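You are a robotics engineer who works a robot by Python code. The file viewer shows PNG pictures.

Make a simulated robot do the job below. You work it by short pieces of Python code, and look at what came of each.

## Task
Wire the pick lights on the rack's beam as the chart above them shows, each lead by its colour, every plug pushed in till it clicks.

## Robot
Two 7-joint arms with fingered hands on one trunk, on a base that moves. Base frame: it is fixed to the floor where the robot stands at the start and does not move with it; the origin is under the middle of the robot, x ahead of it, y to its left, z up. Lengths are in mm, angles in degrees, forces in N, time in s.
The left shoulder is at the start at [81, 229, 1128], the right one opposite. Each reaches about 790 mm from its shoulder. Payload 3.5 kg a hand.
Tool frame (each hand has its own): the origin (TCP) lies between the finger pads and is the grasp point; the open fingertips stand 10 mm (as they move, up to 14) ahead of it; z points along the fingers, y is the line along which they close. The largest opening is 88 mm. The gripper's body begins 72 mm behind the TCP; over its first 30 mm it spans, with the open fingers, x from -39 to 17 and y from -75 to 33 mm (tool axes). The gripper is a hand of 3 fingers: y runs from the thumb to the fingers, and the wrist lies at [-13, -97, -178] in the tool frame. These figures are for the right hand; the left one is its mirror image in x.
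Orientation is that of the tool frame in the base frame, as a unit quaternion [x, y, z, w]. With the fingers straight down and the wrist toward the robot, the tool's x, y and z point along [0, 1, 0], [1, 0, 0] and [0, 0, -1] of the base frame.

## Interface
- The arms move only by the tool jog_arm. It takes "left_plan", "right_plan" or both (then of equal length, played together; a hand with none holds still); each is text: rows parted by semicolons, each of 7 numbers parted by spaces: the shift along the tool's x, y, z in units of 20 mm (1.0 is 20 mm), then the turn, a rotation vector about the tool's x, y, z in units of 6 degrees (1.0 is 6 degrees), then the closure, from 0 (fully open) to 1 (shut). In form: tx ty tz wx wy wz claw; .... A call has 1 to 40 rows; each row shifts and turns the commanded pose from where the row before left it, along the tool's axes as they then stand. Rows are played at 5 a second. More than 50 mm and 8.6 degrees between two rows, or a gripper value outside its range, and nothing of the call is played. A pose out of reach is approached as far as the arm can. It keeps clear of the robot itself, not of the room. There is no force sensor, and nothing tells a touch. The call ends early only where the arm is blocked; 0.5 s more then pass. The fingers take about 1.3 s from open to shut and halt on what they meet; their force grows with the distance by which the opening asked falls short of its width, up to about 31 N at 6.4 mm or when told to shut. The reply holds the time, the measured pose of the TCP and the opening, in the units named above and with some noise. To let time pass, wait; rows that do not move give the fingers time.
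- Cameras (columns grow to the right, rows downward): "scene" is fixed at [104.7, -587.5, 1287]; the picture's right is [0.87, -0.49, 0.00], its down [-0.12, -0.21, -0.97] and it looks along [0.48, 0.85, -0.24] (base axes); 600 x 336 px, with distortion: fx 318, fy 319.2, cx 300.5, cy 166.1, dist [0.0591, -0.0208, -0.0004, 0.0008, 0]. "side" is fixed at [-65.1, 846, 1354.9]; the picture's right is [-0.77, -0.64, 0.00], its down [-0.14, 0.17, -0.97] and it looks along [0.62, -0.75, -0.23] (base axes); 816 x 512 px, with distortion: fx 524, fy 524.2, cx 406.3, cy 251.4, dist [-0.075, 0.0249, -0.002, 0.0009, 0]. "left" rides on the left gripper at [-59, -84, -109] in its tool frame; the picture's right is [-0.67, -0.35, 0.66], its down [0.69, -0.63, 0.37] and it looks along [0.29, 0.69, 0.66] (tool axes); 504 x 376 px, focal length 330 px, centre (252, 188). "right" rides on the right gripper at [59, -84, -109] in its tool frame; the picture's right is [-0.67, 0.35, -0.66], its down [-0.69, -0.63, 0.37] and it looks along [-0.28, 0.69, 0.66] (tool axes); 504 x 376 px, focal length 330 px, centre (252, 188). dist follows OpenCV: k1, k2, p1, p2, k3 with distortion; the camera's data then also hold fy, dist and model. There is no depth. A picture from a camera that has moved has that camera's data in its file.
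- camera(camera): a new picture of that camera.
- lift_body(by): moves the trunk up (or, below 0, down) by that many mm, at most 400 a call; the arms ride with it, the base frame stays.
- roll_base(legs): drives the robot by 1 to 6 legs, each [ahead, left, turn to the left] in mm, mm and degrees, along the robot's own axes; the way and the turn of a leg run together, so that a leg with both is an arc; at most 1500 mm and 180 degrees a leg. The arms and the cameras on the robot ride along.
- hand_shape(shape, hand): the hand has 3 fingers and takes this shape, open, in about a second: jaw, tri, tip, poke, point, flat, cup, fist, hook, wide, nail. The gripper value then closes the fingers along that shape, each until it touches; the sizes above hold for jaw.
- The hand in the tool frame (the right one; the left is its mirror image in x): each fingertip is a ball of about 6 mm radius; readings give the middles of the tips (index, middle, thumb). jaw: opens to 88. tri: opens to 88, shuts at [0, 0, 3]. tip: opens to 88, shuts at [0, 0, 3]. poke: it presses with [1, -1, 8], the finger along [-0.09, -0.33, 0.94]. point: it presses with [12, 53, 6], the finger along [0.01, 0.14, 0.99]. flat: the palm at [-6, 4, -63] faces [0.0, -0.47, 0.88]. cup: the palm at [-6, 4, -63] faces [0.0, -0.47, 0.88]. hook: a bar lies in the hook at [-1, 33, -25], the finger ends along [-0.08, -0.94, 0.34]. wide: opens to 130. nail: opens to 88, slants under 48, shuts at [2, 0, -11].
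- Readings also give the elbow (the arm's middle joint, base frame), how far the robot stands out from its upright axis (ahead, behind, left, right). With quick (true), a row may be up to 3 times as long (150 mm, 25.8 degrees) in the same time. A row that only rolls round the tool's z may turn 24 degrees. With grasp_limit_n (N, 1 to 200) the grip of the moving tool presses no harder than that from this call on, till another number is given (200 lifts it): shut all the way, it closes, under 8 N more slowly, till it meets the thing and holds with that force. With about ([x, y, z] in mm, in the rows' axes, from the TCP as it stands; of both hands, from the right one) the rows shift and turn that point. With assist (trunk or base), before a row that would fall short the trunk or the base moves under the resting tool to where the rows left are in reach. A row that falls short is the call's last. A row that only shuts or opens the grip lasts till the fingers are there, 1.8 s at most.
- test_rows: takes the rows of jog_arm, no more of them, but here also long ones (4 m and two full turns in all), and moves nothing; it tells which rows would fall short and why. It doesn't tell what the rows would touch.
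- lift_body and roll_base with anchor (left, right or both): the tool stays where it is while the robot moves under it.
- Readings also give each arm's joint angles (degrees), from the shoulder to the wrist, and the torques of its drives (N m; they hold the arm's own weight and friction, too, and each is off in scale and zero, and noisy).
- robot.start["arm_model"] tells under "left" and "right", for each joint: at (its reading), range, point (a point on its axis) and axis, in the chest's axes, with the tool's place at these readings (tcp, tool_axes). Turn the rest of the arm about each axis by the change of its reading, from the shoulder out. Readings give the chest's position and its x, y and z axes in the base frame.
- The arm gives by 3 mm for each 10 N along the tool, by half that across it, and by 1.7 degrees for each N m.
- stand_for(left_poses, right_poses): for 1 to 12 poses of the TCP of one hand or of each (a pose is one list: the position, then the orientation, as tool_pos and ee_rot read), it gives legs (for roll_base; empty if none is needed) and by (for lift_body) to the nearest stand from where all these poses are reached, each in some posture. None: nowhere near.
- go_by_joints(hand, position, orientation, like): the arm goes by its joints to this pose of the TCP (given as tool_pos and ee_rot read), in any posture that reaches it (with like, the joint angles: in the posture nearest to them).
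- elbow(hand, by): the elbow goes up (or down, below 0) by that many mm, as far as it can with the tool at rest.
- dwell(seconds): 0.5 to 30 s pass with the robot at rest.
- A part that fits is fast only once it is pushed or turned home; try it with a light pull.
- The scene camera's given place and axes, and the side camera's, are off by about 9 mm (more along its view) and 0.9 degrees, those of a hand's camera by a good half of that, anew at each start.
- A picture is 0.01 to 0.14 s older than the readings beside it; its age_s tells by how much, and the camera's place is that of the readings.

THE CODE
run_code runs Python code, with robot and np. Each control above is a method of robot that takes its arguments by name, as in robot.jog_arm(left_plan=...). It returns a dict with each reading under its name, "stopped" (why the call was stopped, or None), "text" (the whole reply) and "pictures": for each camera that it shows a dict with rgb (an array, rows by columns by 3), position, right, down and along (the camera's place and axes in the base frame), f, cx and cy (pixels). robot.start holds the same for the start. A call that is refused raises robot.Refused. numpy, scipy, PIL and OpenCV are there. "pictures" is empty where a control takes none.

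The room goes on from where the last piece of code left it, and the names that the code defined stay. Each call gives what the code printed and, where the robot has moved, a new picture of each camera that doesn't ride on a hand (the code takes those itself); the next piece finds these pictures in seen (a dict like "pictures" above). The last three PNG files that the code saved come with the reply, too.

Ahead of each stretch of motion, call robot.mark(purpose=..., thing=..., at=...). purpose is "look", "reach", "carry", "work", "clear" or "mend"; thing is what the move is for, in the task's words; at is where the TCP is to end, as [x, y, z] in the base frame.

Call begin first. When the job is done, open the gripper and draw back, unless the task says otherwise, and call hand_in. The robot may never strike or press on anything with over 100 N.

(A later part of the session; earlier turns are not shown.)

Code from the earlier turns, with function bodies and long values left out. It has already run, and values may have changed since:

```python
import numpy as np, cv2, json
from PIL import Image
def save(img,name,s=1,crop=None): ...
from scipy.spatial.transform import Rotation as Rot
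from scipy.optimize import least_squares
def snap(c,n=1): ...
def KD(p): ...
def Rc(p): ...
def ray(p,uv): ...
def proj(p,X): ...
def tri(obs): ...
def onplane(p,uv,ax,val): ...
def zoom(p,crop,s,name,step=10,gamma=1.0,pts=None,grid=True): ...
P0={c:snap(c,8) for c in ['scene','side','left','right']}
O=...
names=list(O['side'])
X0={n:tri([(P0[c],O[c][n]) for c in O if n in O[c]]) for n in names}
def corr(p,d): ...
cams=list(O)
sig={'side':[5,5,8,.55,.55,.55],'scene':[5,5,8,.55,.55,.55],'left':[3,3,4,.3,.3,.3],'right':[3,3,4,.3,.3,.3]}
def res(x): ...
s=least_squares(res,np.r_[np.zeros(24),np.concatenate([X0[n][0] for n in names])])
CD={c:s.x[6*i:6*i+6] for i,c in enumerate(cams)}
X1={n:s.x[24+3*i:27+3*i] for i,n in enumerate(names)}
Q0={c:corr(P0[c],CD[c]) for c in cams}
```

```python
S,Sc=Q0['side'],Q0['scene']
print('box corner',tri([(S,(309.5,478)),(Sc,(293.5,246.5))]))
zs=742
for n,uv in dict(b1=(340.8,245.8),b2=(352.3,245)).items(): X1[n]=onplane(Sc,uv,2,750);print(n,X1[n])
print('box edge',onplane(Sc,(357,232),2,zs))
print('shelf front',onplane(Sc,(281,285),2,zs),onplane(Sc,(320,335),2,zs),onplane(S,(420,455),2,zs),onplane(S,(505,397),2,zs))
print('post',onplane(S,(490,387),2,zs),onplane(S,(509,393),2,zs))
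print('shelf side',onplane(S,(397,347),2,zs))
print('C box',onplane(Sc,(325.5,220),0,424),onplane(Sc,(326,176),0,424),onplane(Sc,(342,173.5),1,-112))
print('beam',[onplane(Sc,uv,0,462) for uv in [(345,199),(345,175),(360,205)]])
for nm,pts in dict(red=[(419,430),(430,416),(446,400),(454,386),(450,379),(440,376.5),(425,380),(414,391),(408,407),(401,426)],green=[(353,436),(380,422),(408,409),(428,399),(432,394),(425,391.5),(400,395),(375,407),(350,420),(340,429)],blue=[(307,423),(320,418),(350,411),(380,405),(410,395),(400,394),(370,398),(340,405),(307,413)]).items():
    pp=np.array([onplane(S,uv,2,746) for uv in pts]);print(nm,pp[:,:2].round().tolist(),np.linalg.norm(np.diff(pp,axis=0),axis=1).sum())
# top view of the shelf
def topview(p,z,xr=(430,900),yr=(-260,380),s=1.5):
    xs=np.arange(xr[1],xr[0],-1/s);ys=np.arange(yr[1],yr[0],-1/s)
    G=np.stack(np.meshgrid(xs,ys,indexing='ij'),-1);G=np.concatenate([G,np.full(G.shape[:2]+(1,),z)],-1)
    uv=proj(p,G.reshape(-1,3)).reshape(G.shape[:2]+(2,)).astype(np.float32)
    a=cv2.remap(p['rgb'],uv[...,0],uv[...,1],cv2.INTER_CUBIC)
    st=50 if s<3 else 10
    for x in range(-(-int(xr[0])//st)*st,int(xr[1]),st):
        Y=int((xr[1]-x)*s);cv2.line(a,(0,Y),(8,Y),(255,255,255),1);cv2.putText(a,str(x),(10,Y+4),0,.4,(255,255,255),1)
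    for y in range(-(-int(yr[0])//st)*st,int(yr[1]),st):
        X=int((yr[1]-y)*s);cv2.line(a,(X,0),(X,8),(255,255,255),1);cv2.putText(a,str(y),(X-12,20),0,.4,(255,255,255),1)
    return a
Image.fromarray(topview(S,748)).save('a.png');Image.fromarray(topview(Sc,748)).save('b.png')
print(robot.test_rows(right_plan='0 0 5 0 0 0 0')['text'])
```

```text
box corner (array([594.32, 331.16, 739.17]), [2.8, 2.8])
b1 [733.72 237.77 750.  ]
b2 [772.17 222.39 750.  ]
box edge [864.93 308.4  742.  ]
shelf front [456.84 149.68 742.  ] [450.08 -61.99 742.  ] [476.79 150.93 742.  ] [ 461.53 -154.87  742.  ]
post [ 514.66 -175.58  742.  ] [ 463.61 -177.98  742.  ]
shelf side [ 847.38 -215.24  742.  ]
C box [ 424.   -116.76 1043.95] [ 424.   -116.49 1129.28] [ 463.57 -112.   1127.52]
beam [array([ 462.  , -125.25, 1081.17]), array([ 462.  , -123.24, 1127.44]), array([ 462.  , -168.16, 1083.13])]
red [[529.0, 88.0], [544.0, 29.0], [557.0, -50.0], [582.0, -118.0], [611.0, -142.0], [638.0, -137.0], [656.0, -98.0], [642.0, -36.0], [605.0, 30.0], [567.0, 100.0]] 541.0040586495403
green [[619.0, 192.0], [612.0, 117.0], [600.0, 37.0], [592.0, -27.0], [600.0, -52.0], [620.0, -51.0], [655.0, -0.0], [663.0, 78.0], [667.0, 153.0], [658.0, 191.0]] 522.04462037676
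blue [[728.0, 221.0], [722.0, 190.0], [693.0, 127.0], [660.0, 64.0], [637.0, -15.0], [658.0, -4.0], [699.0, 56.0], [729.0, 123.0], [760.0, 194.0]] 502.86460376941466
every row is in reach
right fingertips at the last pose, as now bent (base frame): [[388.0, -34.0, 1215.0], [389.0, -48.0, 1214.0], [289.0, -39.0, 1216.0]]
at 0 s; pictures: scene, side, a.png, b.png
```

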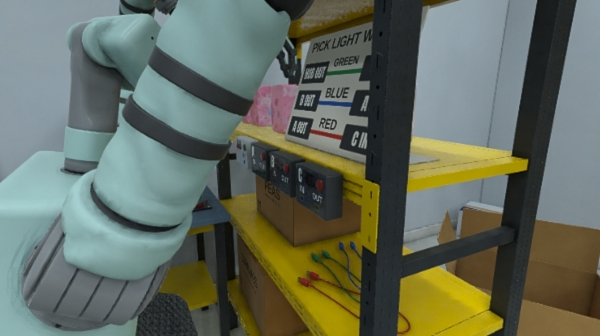

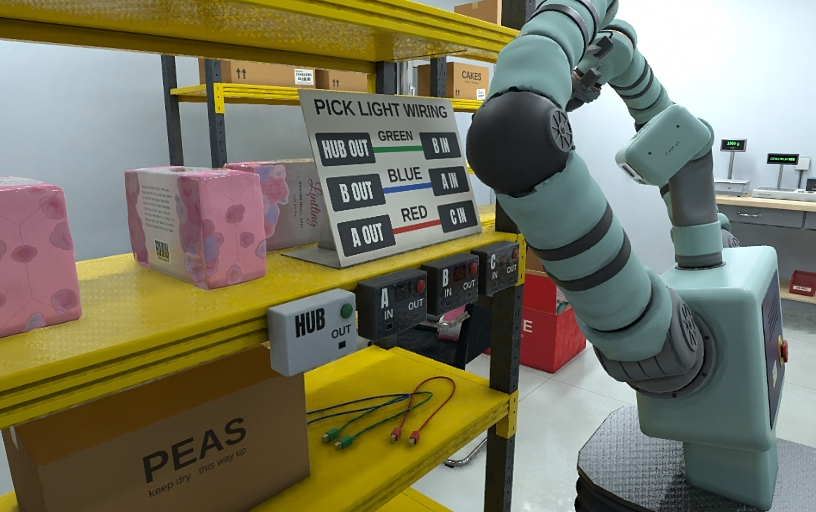

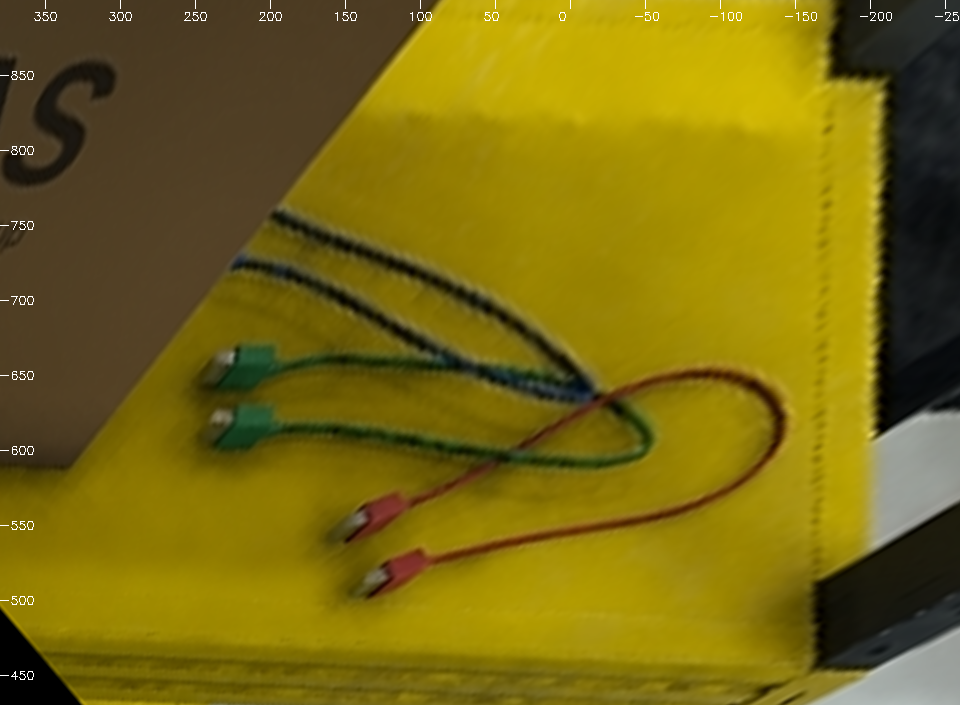

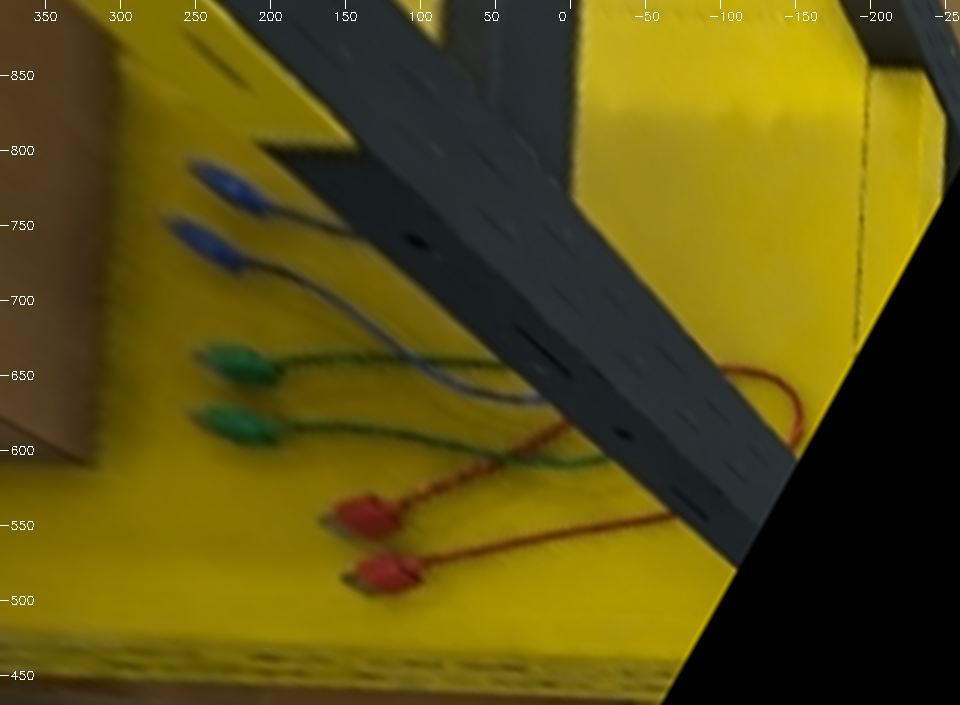

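```python
AM=robot.start['arm_model']
def fk(h,q):
    m=AM[h];R=np.eye(3);t=np.zeros(3);pts=[];axs=[]
    for i in range(7):
        a=np.array(m['axis'][i]);a=a/np.linalg.norm(a);p=np.array(m['point'][i])
        pts.append(R@p+t);axs.append(R@a)
        Ri=Rot.from_rotvec(a*np.radians(q[i]-m['at'][i])).as_matrix()
        t=R@(p-Ri@p)+t;R=R@Ri
    return R@np.array(m['tcp'])+t,R@np.array(m['tool_axes']).T,np.array(pts),np.array(axs)
def chest(r): return np.array(r['chest position']),np.array(r['chest axes']).T
def fkw(h,q,ch):
    p,R,pts,axs=fk(h,q);return ch[1]@p+ch[0],ch[1]@R,pts@ch[1].T+ch[0],axs@ch[1].T
def ik(h,p,R,ch,q0,wq=0.002,it=60,margin=3):
    lo,hi=np.array(AM[h]['range']).T;lo=lo+margin;hi=hi-margin
    q=np.clip(np.array(q0,float),lo,hi)
    for _ in range(it):
        a,B,pts,axs=fkw(h,q,ch)
        e=np.r_[(p-a),Rot.from_matrix(R@B.T).as_rotvec()*200]
        if np.linalg.norm(e)<.2:break
        J=np.vstack([np.cross(axs,a-pts).T,axs.T*200])
        free=np.ones(7,bool)
        for k in range(3):
            Jf=J*free
            dq=np.degrees(Jf.T@np.linalg.solve(Jf@Jf.T+np.eye(6)*100,e))
            bad=((q<=lo)&(dq<0))|((q>=hi)&(dq>0))
            if not bad.any():break
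            free&=~bad
        dq*=min(1,15/max(1e-9,abs(dq).max()))
        q=np.clip(q+dq,lo,hi)
    return q,np.linalg.norm(e)
ch0=chest(robot.start)
print(fkw('right',robot.start['right_joint angles'],ch0)[:3])
for q in [[0]*7,[0,0,0,90,0,0,0]]:
    print(fk('right',q))
def grasp_R(nose,a,yv):
    n=np.array(nose,float);n/=np.linalg.norm(n);y=np.array(yv,float);y-=n*(y@n);y/=np.linalg.norm(y)
    w=np.cross(n,y);a=np.radians(a)
    return np.array([np.cos(a)*n-np.sin(a)*w,y,np.sin(a)*n+np.cos(a)*w]).T
def pose(p,R): return list(map(float,p))+list(map(float,Rot.from_matrix(R).as_quat()))
NRM=np.array([.999,-.042,0])
print(grasp_R([0,1,0],40,[1,0,0]),grasp_R(NRM,40,[0,0,-1]))
Rb=grasp_R([.38,.92,0],40,[1,0,0]);Ri=grasp_R(NRM,40,[0,0,-1])
print(robot.stand_for(right_poses=[pose(X1['b2'],Rb)])['text'])
print(robot.stand_for(right_poses=[pose(X1['b2'],Rb),pose(X1['AI']-NRM*60,Ri),pose(X1['BO']-NRM*60,Ri),pose(X1['HO']-NRM*60,Ri),pose(X1['CI']-NRM*60,Ri)])['text'])
for z in [650,700,750,800]: print(z,[onplane(S,uv,2,z).round() for uv in [(578,462),(612,410),(636,406),(600,495),(816,448)]],[onplane(Sc,uv,2,z).round() for uv in [(188,305),(170,292),(198,335)]])
zoom(P0['right'],(0,0,504,376),2,'a.png',step=50,gamma=.7)
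```

```text
(array([ 338.38,  -39.29, 1317.63]), array([[ 0.,  1., -0.],
       [ 1., -0.,  0.],
       [ 0., -0., -1.]]), array([[  69.97, -173.  , 1091.54],
       [  84.11, -228.98, 1126.33],
       [ 124.32, -262.84, 1199.71],
       [ 220.16, -315.34, 1382.3 ],
       [ 235.87, -236.84, 1435.11],
       [ 241.59,  -52.13, 1495.5 ],
       [ 274.66,  -52.05, 1451.57]]))
(array([   9.5 , -227.94, -786.7 ]), array([[-0. ,  0.8, -0.6],
       [ 1. ,  0. ,  0. ],
       [ 0. , -0.6, -0.8]]), array([[  37.3 , -173.6 ,    0.7 ],
       [  37.37, -241.01,    0.64],
       [  37.55, -240.97,  -89.64],
       [  66.9 , -240.89, -300.39],
       [  38.2 , -240.8 , -391.89],
       [  38.69, -240.66, -586.31],
       [  38.81, -240.65, -641.29]]), array([[-0.  , -0.96,  0.29],
       [-1.  , -0.  , -0.  ],
       [ 0.  ,  0.  , -1.  ],
       [ 0.  , -1.  , -0.  ],
       [ 0.  ,  0.  , -1.  ],
       [ 0.  , -0.87, -0.5 ],
       [ 0.  ,  0.  , -1.  ]]))
(array([ 553.22, -228.1 , -357.77]), array([[-0. ,  0.6,  0.8],
       [ 1. , -0. ,  0. ],
       [ 0. ,  0.8, -0.6]]), array([[  37.3 , -173.6 ,    0.7 ],
       [  37.37, -241.01,    0.64],
       [  37.55, -240.97,  -89.64],
       [  66.9 , -240.89, -300.39],
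       [ 158.41, -240.82, -329.09],
       [ 352.82, -240.76, -328.59],
       [ 407.81, -240.78, -328.48]]), array([[-0.  , -0.96,  0.29],
       [-1.  , -0.  , -0.  ],
       [ 0.  ,  0.  , -1.  ],
       [ 0.  , -1.  , -0.  ],
       [ 1.  ,  0.  ,  0.  ],
       [ 0.5 , -0.87,  0.  ],
       [ 1.  ,  0.  ,  0.  ]]))
[[ 0.    1.    0.  ]
 [ 0.77  0.    0.64]
 [ 0.64  0.   -0.77]] [[ 0.74  0.    0.67]
 [-0.67  0.    0.74]
 [ 0.   -1.    0.  ]]
legs: [[150.0, 75.0, 0.0]]
by: -100.0
legs: [[-75.0, 300.0, 0.0], [0.0, 0.0, 15.0]]
by: -100.0
650 [array([ 272., -150.,  650.]), array([ 288., -417.,  650.]), array([ 244., -477.,  650.]), array([195., -73., 650.]), array([-148., -535.,  650.])] [array([231., 328., 650.]), array([194., 424., 650.]), array([230., 190., 650.])]
700 [array([248., -79., 700.]), array([ 263., -328.,  700.]), array([ 222., -383.,  700.]), array([176.,  -7., 700.]), array([-142., -437.,  700.])] [array([221., 257., 700.]), array([187., 345., 700.]), array([221., 129., 700.])]
750 [array([224.,  -8., 750.]), array([ 238., -238.,  750.]), array([ 200., -289.,  750.]), array([158.,  58., 750.]), array([-136., -339.,  750.])] [array([211., 185., 750.]), array([180., 265., 750.]), array([211.,  69., 750.])]
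800 [array([200.,  63., 800.]), array([ 213., -148.,  800.]), array([ 179., -195.,  800.]), array([140., 123., 800.]), array([-130., -241.,  800.])] [array([202., 113., 800.]), array([173., 186., 800.]), array([201.,   8., 800.])]
at 0 s; pictures: scene, side, a.png
```

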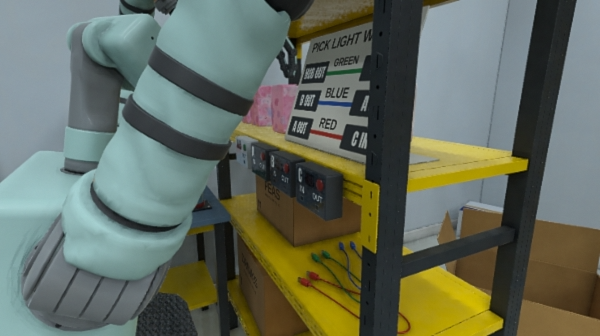

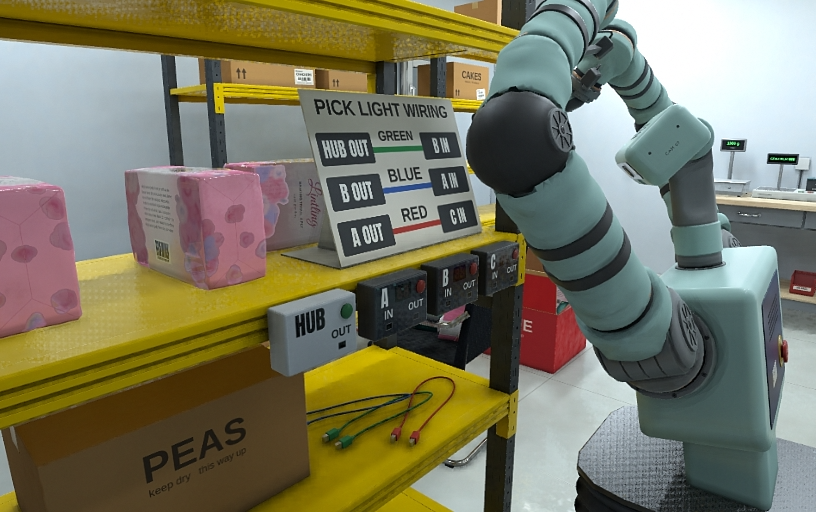

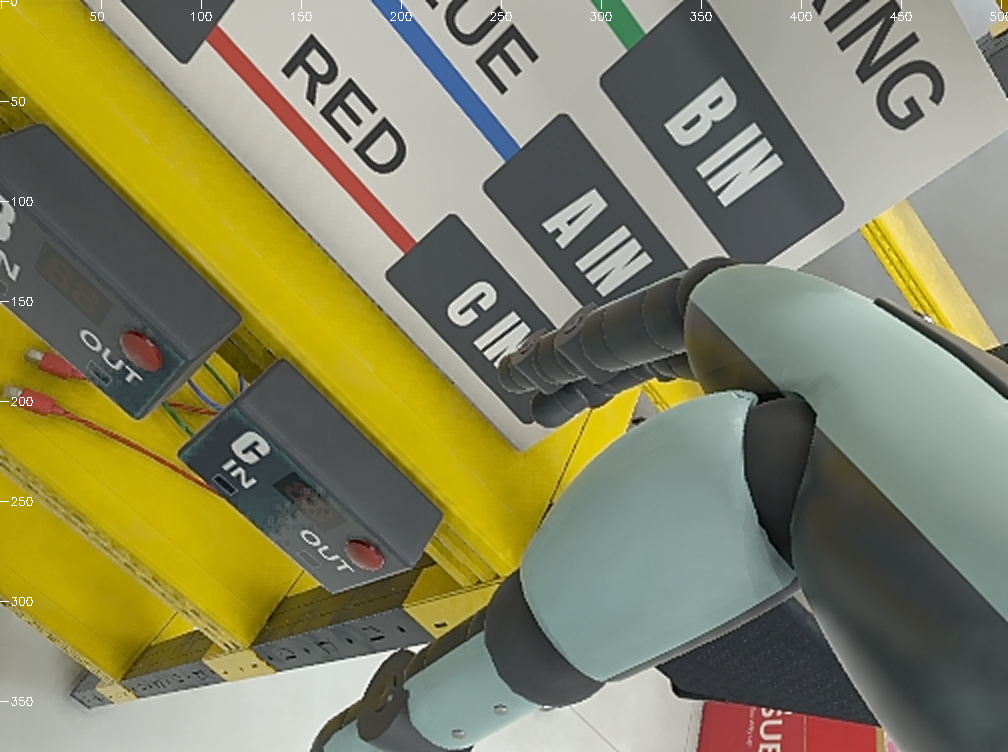

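```python
import time
def ik_sw(h,p,R,ch,psis):
    # analytic-ish: returns list of (psi,q) over elbow swivel, by numeric continuation
    pass
def boxd(P,lo,hi):
    d=np.maximum(np.maximum(np.array(lo)-P,P-np.array(hi)),0);return np.linalg.norm(d,axis=-1)
def torack(P):
    P=np.array(P,float).copy();P[...,0]-=0.042*P[...,1];return P
OB={'units':([423,-120,1040],[470,470,1132]),'upper':([460,-215,1075],[900,1200,1132]),'lower':([458,-215,690],[900,1200,741]),'post':([458,-225,0],[520,-165,2000]),'peas':([578,310,740],[900,800,1010]),'chart':([490,-100,1130],[620,340,1420]),'top':([458,-215,1470],[900,1200,1550])}
def armballs(h,q,ch):
    p,R,pts,ax=fkw(h,q,ch);B=[]
    for t in np.linspace(0,1,5):B.append((*(pts[1]*(1-t)+pts[3]*t),66))
    for t in np.linspace(.2,1,5):B.append((*(pts[3]*(1-t)+pts[5]*t),55))
    s=1 if h=='right' else -1
    for v,r in [((-13*s,-65,-135),45),((-10*s,-30,-95),42),((59*s,-84,-109),28)]:B.append((*(p+R@np.array(v)),r))
    return np.array(B)
def clear(h,q,ch):
    B=armballs(h,q,ch);Pp=torack(B[:,:3])
    d={k:(boxd(Pp,*v)-B[:,3]).min() for k,v in OB.items()}
    Pc=(B[3:,:3]-ch[0])@ch[1]
    d['trunk']=(boxd(Pc,[-100,-130,-260],[110,130,70])-B[3:,3]).min()
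    d['head']=(boxd(Pc,[-70,-70,70],[130,70,400])-B[3:,3]).min()
    return d
def mkchest(x,y,hd,dz):
    Rz=Rot.from_euler('z',hd,degrees=True).as_matrix()
    return Rz@(ch0[0]+[0,0,dz])+[x,y,0],Rz@ch0[1]
def family(h,p,R,ch,q0,step=10,n=20):
    q,e=ik(h,p,R,ch,q0,it=80)
    if e>1:return []
    out=[q]
    lo,hi=np.array(AM[h]['range']).T
    for sg in (1,-1):
        qq=q.copy();prev=None
        for k in range(n):
            a,B,pts,axs=fkw(h,qq,ch);J=np.vstack([np.cross(axs,a-pts).T,axs.T*200])
            v=np.linalg.svd(J)[2][-1]
            if prev is None: v=v*sg*np.sign(v[2])
            elif v@prev<0:v=-v
            prev=v;qn=qq+v*step
            if (qn<lo+3).any() or (qn>hi-3).any():break
            qq,e=ik(h,p,R,ch,qn,it=10)
            if e>1:break
            out=out+[qq] if sg>0 else [qq]+out
    return out
def score(h,q,ch):
    lo,hi=np.array(AM[h]['range']).T
    return min(np.minimum(q-lo,hi-q).min()*2,min(clear(h,q,ch).values()))
A=40
noses=dict(b2=[.38,.92,0],b1=[.38,.92,0],g2=[0,1,0],r1=[-.38,.92,0])
tg={k:(X1[k],grasp_R(n,A,np.cross(n,[0,0,1]))) for k,n in noses.items()}
for k in ['HO','AI','BO','CI']: tg[k]=(X1[k]-NRM*25,grasp_R(NRM,A,[0,0,-1]))
t0=time.time()
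ch=mkchest(30,200,0,-130)
for k,(p,R) in tg.items():
    for q0 in ([40,30,-40,80,0,60,0],[40,30,-40,80,-90,-60,90],[60,60,-60,90,-90,80,-60]):
        F=family('right',p,R,ch,q0,step=15,n=10)
        if F:
            b=max(F,key=lambda q:score('right',q,ch));print(k,len(F),b.round(),round(score('right',b,ch)),fkw('right',b,ch)[2][3].round())
        else: print(k,'none')
print(time.time()-t0)
```

```text
b2 12 [ 71.  -5.   6.  52.  16. -64.  73.] 33 [369.  52. 822.]
b2 13 [ 71.  -5.   5.  52.  17. -64.  74.] 33 [370.  50. 822.]
b2 9 [  91.   25.  -78.   53. -143.   44.  -86.] 33 [422. -41. 930.]
b1 11 [ 68.  10. -29.  66.  34. -70. 101.] 33 [379. -16. 814.]
b1 11 [ 66.   7. -24.  66.  31. -71.  97.] 33 [373.  -4. 806.]
b1 9 [  92.   29.  -82.   67. -152.   51.  -74.] 24 [422. -60. 939.]
g2 14 [ 62.  29. -40.  87.  61. -64.  86.] 32 [ 368. -114.  814.]
g2 12 [ 60.  25. -34.  87.  59. -68.  83.] 32 [ 361. -101.  798.]
g2 12 [  66.   33.  -47.   87. -150.   59. -122.] 19 [ 377. -127.  837.]
r1 21 [  35.    1.   10.  113.   89. -126.   59.] 34 [253. -31. 695.]
r1 18 [  36.   -4.   14.  113.   88. -132.   59.] 34 [253.  -5. 697.]
r1 16 [  42.   48.  -28.  114. -127.   68. -158.] 23 [ 281. -230.  799.]
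HO 11 [ 100.    3.  -33.  112.   97. -138.  -75.] -1 [407.  72. 968.]
HO 12 [  96.   -4.  -28.  112.   99. -150.  -72.] -1 [393.  97. 939.]
HO 10 [ 139.   35.  -76.  113. -123.   70.   60.] -1 [ 351.  -24. 1186.]
AI 11 [135.  53. -72. 130.  99. -71. -84.] -6 [ 341. -120. 1176.]
AI 12 [  95.   15.  -26.  128.  119. -152.  -61.] -6 [423.   6. 957.]
AI 11 [ 128.   51.  -65.  130. -124.   78.   53.] -6 [ 360. -117. 1153.]
BO none
BO 12 [-32. 114.  87. 138. -81.  57.  12.] 13 [ 152. -306. 1095.]
BO none
CI 6 [ 71. 142. -34. 139. -29.  46. -43.] 11 [  12. -261. 1142.]
CI none
CI 7 [ 76. 138. -37. 139. -36.  48. -37.] 10 [  20. -275. 1127.]
1.585324764251709
at 0 s; pictures: none, as the robot has not moved
```

```python
def clear(h,q,ch,tool=False):
    B=armballs(h,q,ch);Pp=torack(B[:,:3]);n=13 if tool else 10
    d={k:(boxd(Pp[:n],*v)-B[:n,3]).min() for k,v in OB.items()}
    Pc=(B[3:,:3]-ch[0])@ch[1]
    d['trunk']=(boxd(Pc,[-100,-130,-260],[110,130,70])-B[3:,3]).min()
    d['head']=(boxd(Pc,[-70,-70,70],[130,70,400])-B[3:,3]).min()
    return d
seeds={'pick':[[70,35,-55,75,-145,55,-110]],'ins':[[110,60,-65,115,-115,80,50],[60,90,-40,120,-60,60,0]]}
def bestq(k,ch):
    p,R=tg[k];best=(-99,None)
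    for q0 in seeds['pick' if k[0].islower() else 'ins']:
        F=[q for q in family('right',p,R,ch,q0,step=22,n=4) if q[5]>0]
        for q in F:
            s_=score('right',q,ch)
            if s_>best[0]:best=(s_,q)
        if F:break
    return best
t0=time.time();RES=[]
import itertools
for x,y,hd,dz in itertools.product([-100,-40,20,80],[-50,50,150,250,350],[-20,0,20],[-175,-110]):
    if time.time()-t0>100:print('cut',x);break
    ch=mkchest(x,y,hd,dz);sh=fkw('right',[0]*7,ch)[2][1]
    w=tg['b2'][0]+tg['b2'][1]@[-13,-97,-178]
    if np.linalg.norm(w-sh)>600:continue
    sc=[round(bestq(k,ch)[0]) for k in ['b2','r1','HO','AI','BO','CI']]
    RES.append((min(sc),(x,y,hd,dz),sc))
RES.sort(key=lambda r:-r[0])
for r in RES[:25]:print(r)
print(time.time()-t0)
```

```text
(17, (-40, 150, 20, -175), [50, 23, 41, 39, 17, 18])
(9, (-40, 250, 20, -175), [48, 13, 41, 20, 22, 9])
(-2, (20, 250, 0, -175), [51, 27, 0, -2, 26, 34])
(-6, (20, 150, 0, -175), [57, 22, 7, -6, 18, 25])
(-16, (20, 150, 20, -175), [8, 6, 11, -16, 11, 17])
(-28, (20, 50, 20, -175), [8, -11, 17, 8, -28, 11])
(-49, (80, 250, -20, -175), [57, 26, -49, -46, 28, 40])
(-49, (80, 250, -20, -110), [44, 25, -49, -33, 9, 24])
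(-55, (80, 250, 0, -175), [21, 24, -55, -35, 10, 21])
(-99, (-100, 250, 20, -175), [68, -99, 57, 39, 38, 22])
(-99, (-100, 350, 20, -175), [78, -99, 40, 36, 21, 16])
(-99, (-100, 350, 20, -110), [61, -99, 25, 19, -99, -99])
(-99, (-40, 150, 20, -110), [30, 20, 50, 25, -99, -99])
(-99, (-40, 250, 20, -110), [40, 6, 24, -99, -99, -99])
(-99, (-40, 350, 20, -175), [75, -99, 21, 20, 9, -99])
(-99, (-40, 350, 20, -110), [57, -99, -4, 7, -99, -99])
(-99, (20, 50, 20, -110), [6, -7, 36, 23, -99, -99])
(-99, (20, 150, 20, -110), [6, 15, 26, -3, -99, -99])
(-99, (20, 250, 0, -110), [39, 26, 13, 11, -99, 17])
(-99, (20, 250, 20, -175), [25, -99, -10, -12, 9, -99])
(-99, (20, 250, 20, -110), [14, 23, 2, -99, -99, 18])
(-99, (20, 350, 0, -175), [63, -99, 5, 21, 37, 32])
(-99, (20, 350, 0, -110), [58, -99, 13, -99, 20, 18])
(-99, (20, 350, 20, -175), [51, -99, -7, 12, -99, -99])
(-99, (20, 350, 20, -110), [33, -99, -99, -99, 23, 52])
13.381215333938599
at 0 s; pictures: none, as the robot has not moved
```

```python
for i in range(5):
    r=robot.camera(camera='right');p=r['pictures']['right']
    print(r.get('right_tool_pos'),r.get('right_ee_rot'),p['position'],np.array(p['along']).round(4).tolist(),r.get('robot x, y, heading'),r.get('time'))
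print(r['text'],r.keys())
print(robot.test_rows(left_plan='1 0 0 0 0 0 0'))
```

```text
None None [ 256.8   20.5 1424.5] [0.6933, -0.2844, -0.6622] None None
None None [ 256.8   20.5 1424.5] [0.6933, -0.2844, -0.6622] None None
None None [ 256.8   20.5 1424.5] [0.6933, -0.2844, -0.6622] None None
None None [ 256.8   20.5 1424.5] [0.6933, -0.2844, -0.6622] None None
None None [ 256.8   20.5 1424.5] [0.6933, -0.2844, -0.6622] None None
taken dict_keys(['stopped', 'text', 'taken', 'pictures'])
{'stopped': None, 'text': 'left hand would fall short: row 1 (row 1: joint 1, 7 at its end (1 is at the shoulder); short by 11.0 mm and 0.0 degrees; another posture of the arm reaches the last pose; with assist the robot looks for a place from which the rows are in reach)\nleft fingertips at the last pose, as now bent (base frame): [[340.0, 194.0, 1344.0], [341.0, 208.0, 1343.0], [241.0, 199.0, 1345.0]]', 'left hand would fall short': 'row 1 (row 1: joint 1, 7 at its end (1 is at the shoulder); short by 11.0 mm and 0.0 degrees; another posture of the arm reaches the last pose; with assist the robot looks for a place from which the rows are in reach)', 'left fingertips at the last pose, as now bent (base frame)': [[340.0, 194.0, 1344.0], [341.0, 208.0, 1343.0], [241.0, 199.0, 1345.0]], 'pictures': {}}
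at 0 s; pictures: scene, side
```

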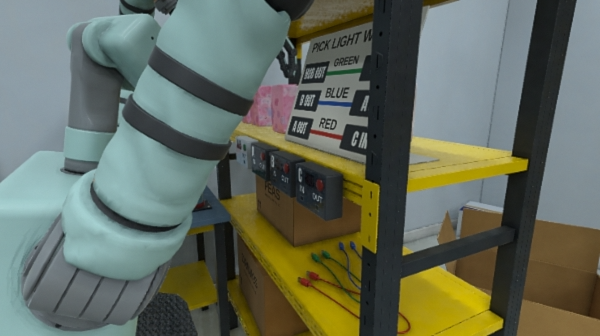

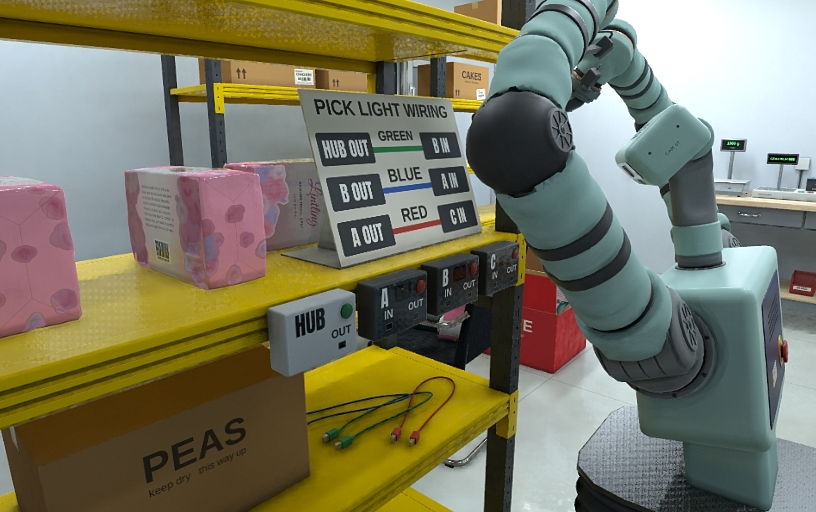

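```python
t0=time.time();RES=[]
def bestq(k,ch):
    p,R=tg[k];best=(-99,None)
    for q0 in seeds['pick' if k[0].islower() else 'ins']:
        F=[q for q in family('right',p,R,ch,q0,step=14,n=6) if q[5]>0]
        for q in F:
            s_=score('right',q,ch)
            if s_>best[0]:best=(s_,q)
        if F:break
    return best
for x,y,hd in itertools.product([-160,-120,-80,-40],[50,125,200,275],[0,10,20]):
    ch=mkchest(x,y,hd,-175)
    sc=[round(bestq(k,ch)[0]) for k in ['g2','r1','HO','AI','BO','CI']]
    RES.append((min(sc),(x,y,hd),sc))
RES.sort(key=lambda r:-r[0])
for r in RES[:14]:print(r)
ch=mkchest(*RES[0][1],-175)
for k in ['g2','r1','HO','AI','BO','CI']:
    p,R=tg[k]
    for q0 in seeds['pick' if k[0].islower() else 'ins']:
        F=family('right',p,R,ch,q0,step=20,n=8)
        if F:break
    print(k)
    for q in F:
        c=clear('right',q,ch);m=min(c,key=c.get);print('   ',q.round(),fkw('right',q,ch)[2][3].round(),m,round(c[m]))
```

```text
(26, (-120, 125, 20), [67, 26, 67, 69, 40, 40])
(26, (-80, 200, 20), [51, 27, 50, 40, 28, 26])
(26, (-40, 200, 10), [40, 26, 48, 44, 29, 33])
(25, (-120, 125, 10), [59, 25, 83, 82, 51, 53])
(25, (-80, 125, 0), [53, 25, 69, 78, 51, 50])
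(25, (-40, 200, 0), [68, 25, 59, 53, 37, 47])
(24, (-80, 125, 20), [31, 24, 49, 49, 27, 27])
(23, (-80, 125, 10), [58, 23, 66, 65, 37, 40])
(23, (-80, 200, 10), [73, 23, 64, 56, 40, 46])
(22, (-40, 125, 0), [57, 22, 59, 53, 38, 36])
(21, (-160, 125, 20), [54, 21, 83, 84, 54, 55])
(21, (-120, 50, 20), [65, 21, 75, 67, 43, 39])
(21, (-40, 125, 10), [23, 21, 54, 46, 25, 28])
(20, (-80, 50, 10), [62, 20, 60, 60, 44, 36])
g2
    [ 113.   45. -131.   60.  -27.    9. -147.] [ 342.  -47. 1004.] units 16
    [ 111.   46. -127.   60.  -43.   10. -136.] [343. -54. 999.] units 19
    [ 109.   47. -122.   60.  -58.   12. -126.] [345. -62. 992.] units 24
    [ 105.   49. -114.   60.  -73.   16. -118.] [347. -72. 980.] units 29
    [ 101.   50. -103.   61.  -87.   22. -115.] [348. -84. 963.] units 39
    [  94.   51.  -90.   61.  -99.   28. -116.] [349. -93. 941.] units 56
    [  88.   50.  -76.   60. -109.   35. -119.] [348. -99. 916.] post 59
    [  82.   48.  -63.   60. -119.   43. -124.] [ 345. -100.  890.] post 61
    [  76.   45.  -49.   60. -128.   50. -130.] [341. -95. 864.] post 67
    [  72.   40.  -36.   60. -138.   57. -136.] [336. -85. 839.] lower 63
    [  69.   35.  -23.   60. -148.   63. -144.] [329. -69. 817.] lower 52
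    [  67.   28.  -11.   59. -158.   69. -151.] [320. -48. 799.] lower 44
r1
    [ 100.   80. -105.   98.  -51.   17. -166.] [ 296. -225.  996.] post 21
    [  93.   81.  -95.   98.  -63.   21. -158.] [ 294. -232.  980.] post 19
    [  84.   81.  -83.   98.  -74.   25. -153.] [ 292. -240.  959.] post 17
    [  74.   79.  -69.   97.  -83.   31. -151.] [ 290. -246.  935.] post 16
    [  65.   77.  -56.   97.  -92.   38. -150.] [ 287. -249.  908.] post 16
    [  57.   72.  -43.   97. -100.   46. -151.] [ 284. -248.  877.] post 17
    [  50.   66.  -31.   96. -109.   55. -154.] [ 279. -241.  843.] post 21
    [  46.   59.  -20.   96. -118.   65. -159.] [ 275. -227.  807.] post 26
    [  43.   51.  -11.   96. -128.   76. -164.] [ 270. -206.  774.] post 33
HO
    [ 162.   38. -127.   91.  -72.   34.   42.] [ 185.   -7. 1209.] head 65
    [ 156.   41. -117.   91.  -85.   42.   45.] [ 213.  -19. 1194.] head 84
    [ 149.   44. -106.   91.  -97.   51.   44.] [ 240.  -27. 1173.] units 91
    [ 141.   46.  -95.   91. -107.   60.   42.] [ 266.  -31. 1148.] units 90
    [ 133.   45.  -83.   91. -117.   70.   38.] [ 289.  -30. 1120.] units 67
    [ 126.   44.  -72.   91. -126.   80.   33.] [ 307.  -24. 1090.] units 49
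    [ 118.   41.  -61.   91. -136.   89.   27.] [ 321.  -14. 1059.] units 36
    [ 112.   37.  -51.   91. -146.   99.   20.] [ 329.    1. 1028.] units 28
    [ 107.   32.  -42.   90. -157.  108.   12.] [333.  18. 999.] units 34
AI
    [ 160.   60. -118.  108.  -93.   44.   45.] [ 214. -116. 1191.] units 92
    [ 151.   62. -106.  109. -101.   54.   43.] [ 241. -123. 1167.] units 92
    [ 141.   64.  -93.  109. -109.   63.   41.] [ 265. -126. 1141.] units 87
    [ 131.   63.  -80.  109. -116.   72.   37.] [ 287. -124. 1114.] units 65
    [ 122.   61.  -68.  109. -123.   81.   33.] [ 307. -117. 1085.] units 45
    [ 114.   58.  -57.  108. -131.   91.   27.] [ 323. -105. 1054.] units 29
    [ 107.   53.  -47.  108. -140.  101.   21.] [ 336.  -89. 1024.] units 19
    [ 102.   48.  -38.  108. -150.  111.   13.] [344. -70. 995.] units 22
    [  97.   42.  -30.  107. -160.  121.    5.] [348. -47. 968.] units 36
BO
    [ 162.  105. -113.  127.  -94.   67.   11.] [ 174. -307. 1063.] units 91
    [149. 106. -99. 127. -95.  69.  10.] [ 178. -307. 1059.] units 91
    [135. 106. -84. 127. -95.  70.  10.] [ 182. -307. 1054.] units 91
    [122. 105. -69. 127. -95.  72.  10.] [ 186. -306. 1050.] units 91
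    [108. 105. -55. 126. -96.  73.  10.] [ 191. -305. 1044.] units 91
    [ 95. 103. -40. 126. -97.  76.  10.] [ 198. -304. 1036.] units 91
    [  83.  100.  -26.  125. -100.   80.    9.] [ 210. -301. 1024.] units 91
    [  75.   95.  -14.  124. -106.   88.    7.] [ 229. -294. 1004.] units 91
    [  71.   87.   -5.  124. -115.   99.    4.] [ 255. -279.  977.] units 91
    [  70.   78.    0.  124. -125.  111.   -2.] [ 280. -257.  951.] units 85
    [  71.   71.    4.  124. -136.  123.   -8.] [ 300. -231.  930.] units 77
    [  72.   64.    8.  124. -147.  135.  -17.] [ 315. -205.  914.] units 68
    [  73.   58.   10.  124. -159.  147.  -26.] [ 325. -182.  903.] post 59
CI
    [ 161.  121. -108.  125.  -94.   82.  -10.] [ 142. -342.  997.] units 92
    [147. 121. -95. 125. -90.  78.  -9.] [ 133. -343. 1006.] units 92
    [133. 121. -82. 125. -86.  75. -10.] [ 125. -344. 1015.] units 92
    [118. 121. -69. 125. -82.  72. -10.] [ 117. -343. 1024.] units 92
    [104. 123. -56. 125. -78.  69. -11.] [ 106. -342. 1035.] units 92
    [ 90. 125. -45. 124. -72.  64. -12.] [  92. -338. 1050.] units 92
    [ 77. 130. -36. 123. -64.  59. -15.] [  74. -330. 1070.] units 92
    [ 67. 136. -30. 123. -53.  53. -21.] [  53. -316. 1095.] units 92
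    [ 59. 143. -28. 122. -40.  47. -29.] [  34. -296. 1121.] units 92
at 0 s; pictures: none, as the robot has not moved
```

```python
robot.mark(purpose='reach',thing='blue lead',at=[772,222,750])
r=robot.roll_base(legs=[[-70,170,0]]);print(r['text'])
P1={c:snap(c,4) for c in ['left','right']};R1=r
r=robot.lift_body(by=-175);print(r['text'])
P2={c:snap(c,4) for c in ['left','right']};R2=r
save(np.hstack([P1['left']['rgb'],P1['right']['rgb']]),'a.png',1.5)
save(np.hstack([P2['left']['rgb'],P2['right']['rgb']]),'b.png',1.5)
```

```text
time: 2.1
left_tool_pos: [222.0, 353.2, 1345.1]
left_ee_rot: [0.708, 0.707, -0.002, 0.0]
left_opening: 87.6
left_shape: jaw
left_fingertips: [[-4.7, 50.1, 2.8], [8.7, 49.3, 2.2], [0.0, -50.4, 1.1]]
left_joint angles: [167.7, 78.5, -79.6, 102.4, -116.6, 144.9, -172.5]
left_joint torques: [3.84, -3.69, 1.83, -4.3, -0.28, -0.35, 0.01]
left_elbow: [90.9, 590.9, 1352.2]
right_tool_pos: [270.3, 133.9, 1316.1]
right_ee_rot: [0.707, 0.707, -0.003, -0.001]
right_opening: 87.8
right_shape: jaw
right_fingertips: [[5.3, 49.5, 2.7], [-9.1, 49.6, 3.0], [0.2, -50.2, 1.1]]
right_joint angles: [159.6, 55.5, -76.5, 95.2, -112.3, 129.8, -149.4]
right_joint torques: [6.16, 1.66, 2.39, -3.92, -0.33, -0.33, -0.02]
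right_elbow: [151.4, -143.3, 1383.0]
trunk travel left (down, up): [-178.0, 276.0]
robot x, y, heading: [-72.2, 174.3, -0.1]
stands out: [404.0, 248.0, 487.0, 376.0]
chest position: [-38.2, 172.2, 1098.8]
chest axes: [[0.9794, -0.0017, -0.2019], [0.0015, 1.0, -0.0012], [0.2019, 0.0008, 0.9794]]
time: 4.2
left_tool_pos: [320.9, 350.4, 1143.8]
left_ee_rot: [0.704, 0.703, -0.071, -0.068]
left_opening: 87.6
left_shape: jaw
left_fingertips: [[-4.7, 50.1, 2.8], [8.7, 49.3, 2.2], [0.0, -50.4, 1.1]]
left_joint angles: [170.5, 78.7, -80.1, 102.5, -116.6, 146.3, -172.7]
left_joint torques: [5.78, -2.54, 2.64, -3.56, -0.16, -0.2, 0.0]
left_elbow: [195.9, 591.8, 1175.1]
right_tool_pos: [292.2, 133.0, 1171.5]
right_ee_rot: [0.707, 0.707, -0.018, -0.019]
right_opening: 87.8
right_shape: jaw
right_fingertips: [[5.3, 49.5, 2.7], [-9.1, 49.6, 3.0], [0.2, -50.2, 1.1]]
right_joint angles: [170.5, 53.9, -68.2, 93.8, -125.1, 149.3, -157.8]
right_joint torques: [5.95, 1.51, 2.33, -3.65, -0.32, -0.28, 0.03]
right_elbow: [226.6, -132.3, 1224.0]
right hand out of reach, approached as far as the arm can: row 1 (row 1: the arm would meet the robot's body; short by 50.0 mm and 0.0 degrees)
trunk travel left (down, up): [-53.0, 401.0]
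robot x, y, heading: [-72.1, 174.0, -0.1]
stands out: [460.0, 248.0, 486.0, 372.0]
chest position: [26.0, 172.5, 952.1]
chest axes: [[0.9121, -0.0017, -0.41], [0.0016, 1.0, -0.0006], [0.41, -0.0001, 0.9121]]
the left hand was carried 99.0 mm aside
the right hand was carried 22.0 mm aside
at 4 s; pictures: scene, side, a.png, b.png
```

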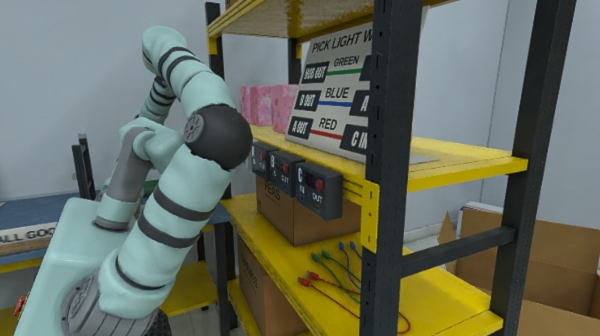

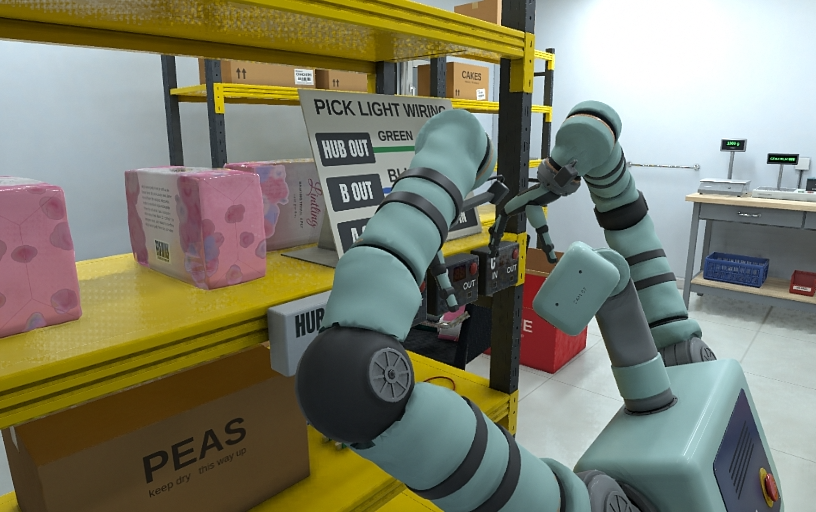

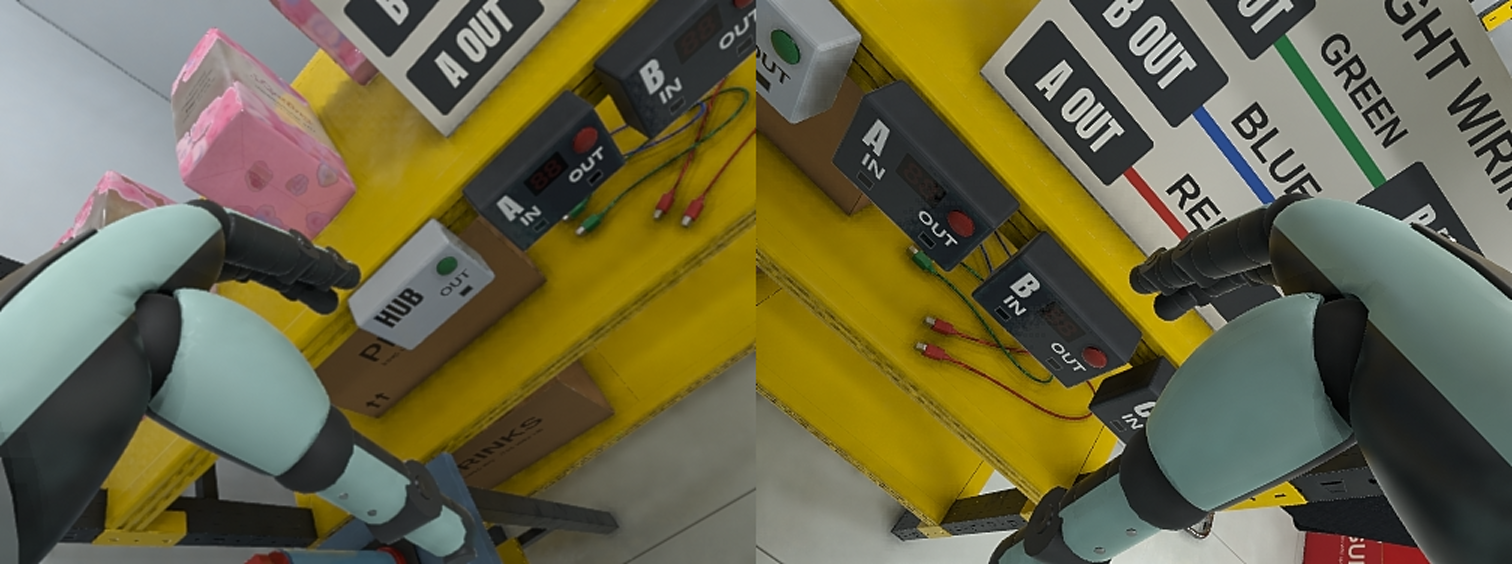

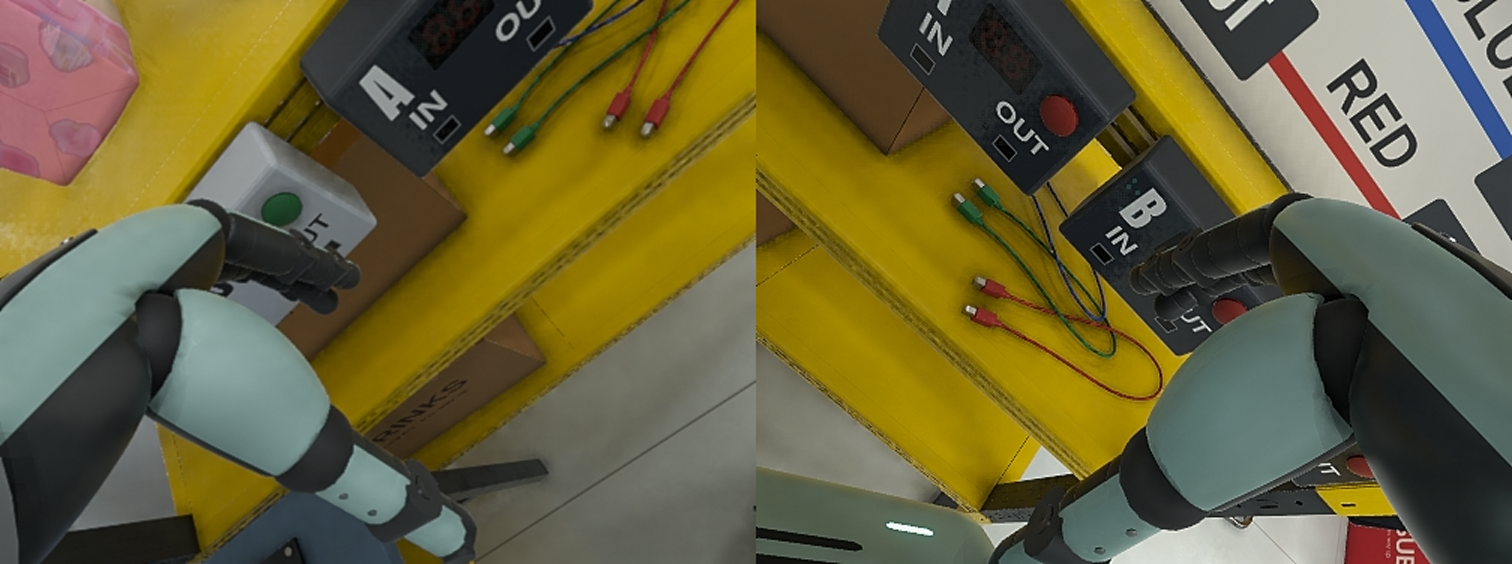

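```python
def fx(c,n=4): return corr(snap(c,n),CD[c])
S2,Sc2=fx('side'),fx('scene')
zoom(S2,(470,180,816,512),3,'a.png',step=20)
zoom(Sc2,(0,80,260,336),4,'b.png',step=20)
zoom(P2['right'],(110,90,290,280),6,'c.png',step=20,gamma=.8)
ch2=chest(R2)
for h in ['left','right']:print(fkw(h,R2[h+'_joint angles'],ch2)[0],fkw(h,R2[h+'_joint angles'],ch2)[2])
```

```text
[ 318.23  350.63 1147.44] [[  60.57  344.84  937.57]
 [  79.09  400.48  970.76]
 [ 111.8   463.74 1026.32]
 [ 195.77  590.79 1174.93]
 [ 223.83  528.86 1242.51]
 [ 258.22  364.61 1340.75]
 [ 281.99  364.31 1291.17]]
[ 290.1   132.72 1176.17] [[  60.03   -1.16  937.55]
 [  78.31  -56.89  970.78]
 [ 123.5   -87.44 1042.71]
 [ 226.01 -133.05 1223.51]
 [ 227.96  -57.73 1282.85]
 [ 201.79  119.49 1358.37]
 [ 232.75  119.66 1312.94]]
at 4 s; pictures: a.png, b.png, c.png
```

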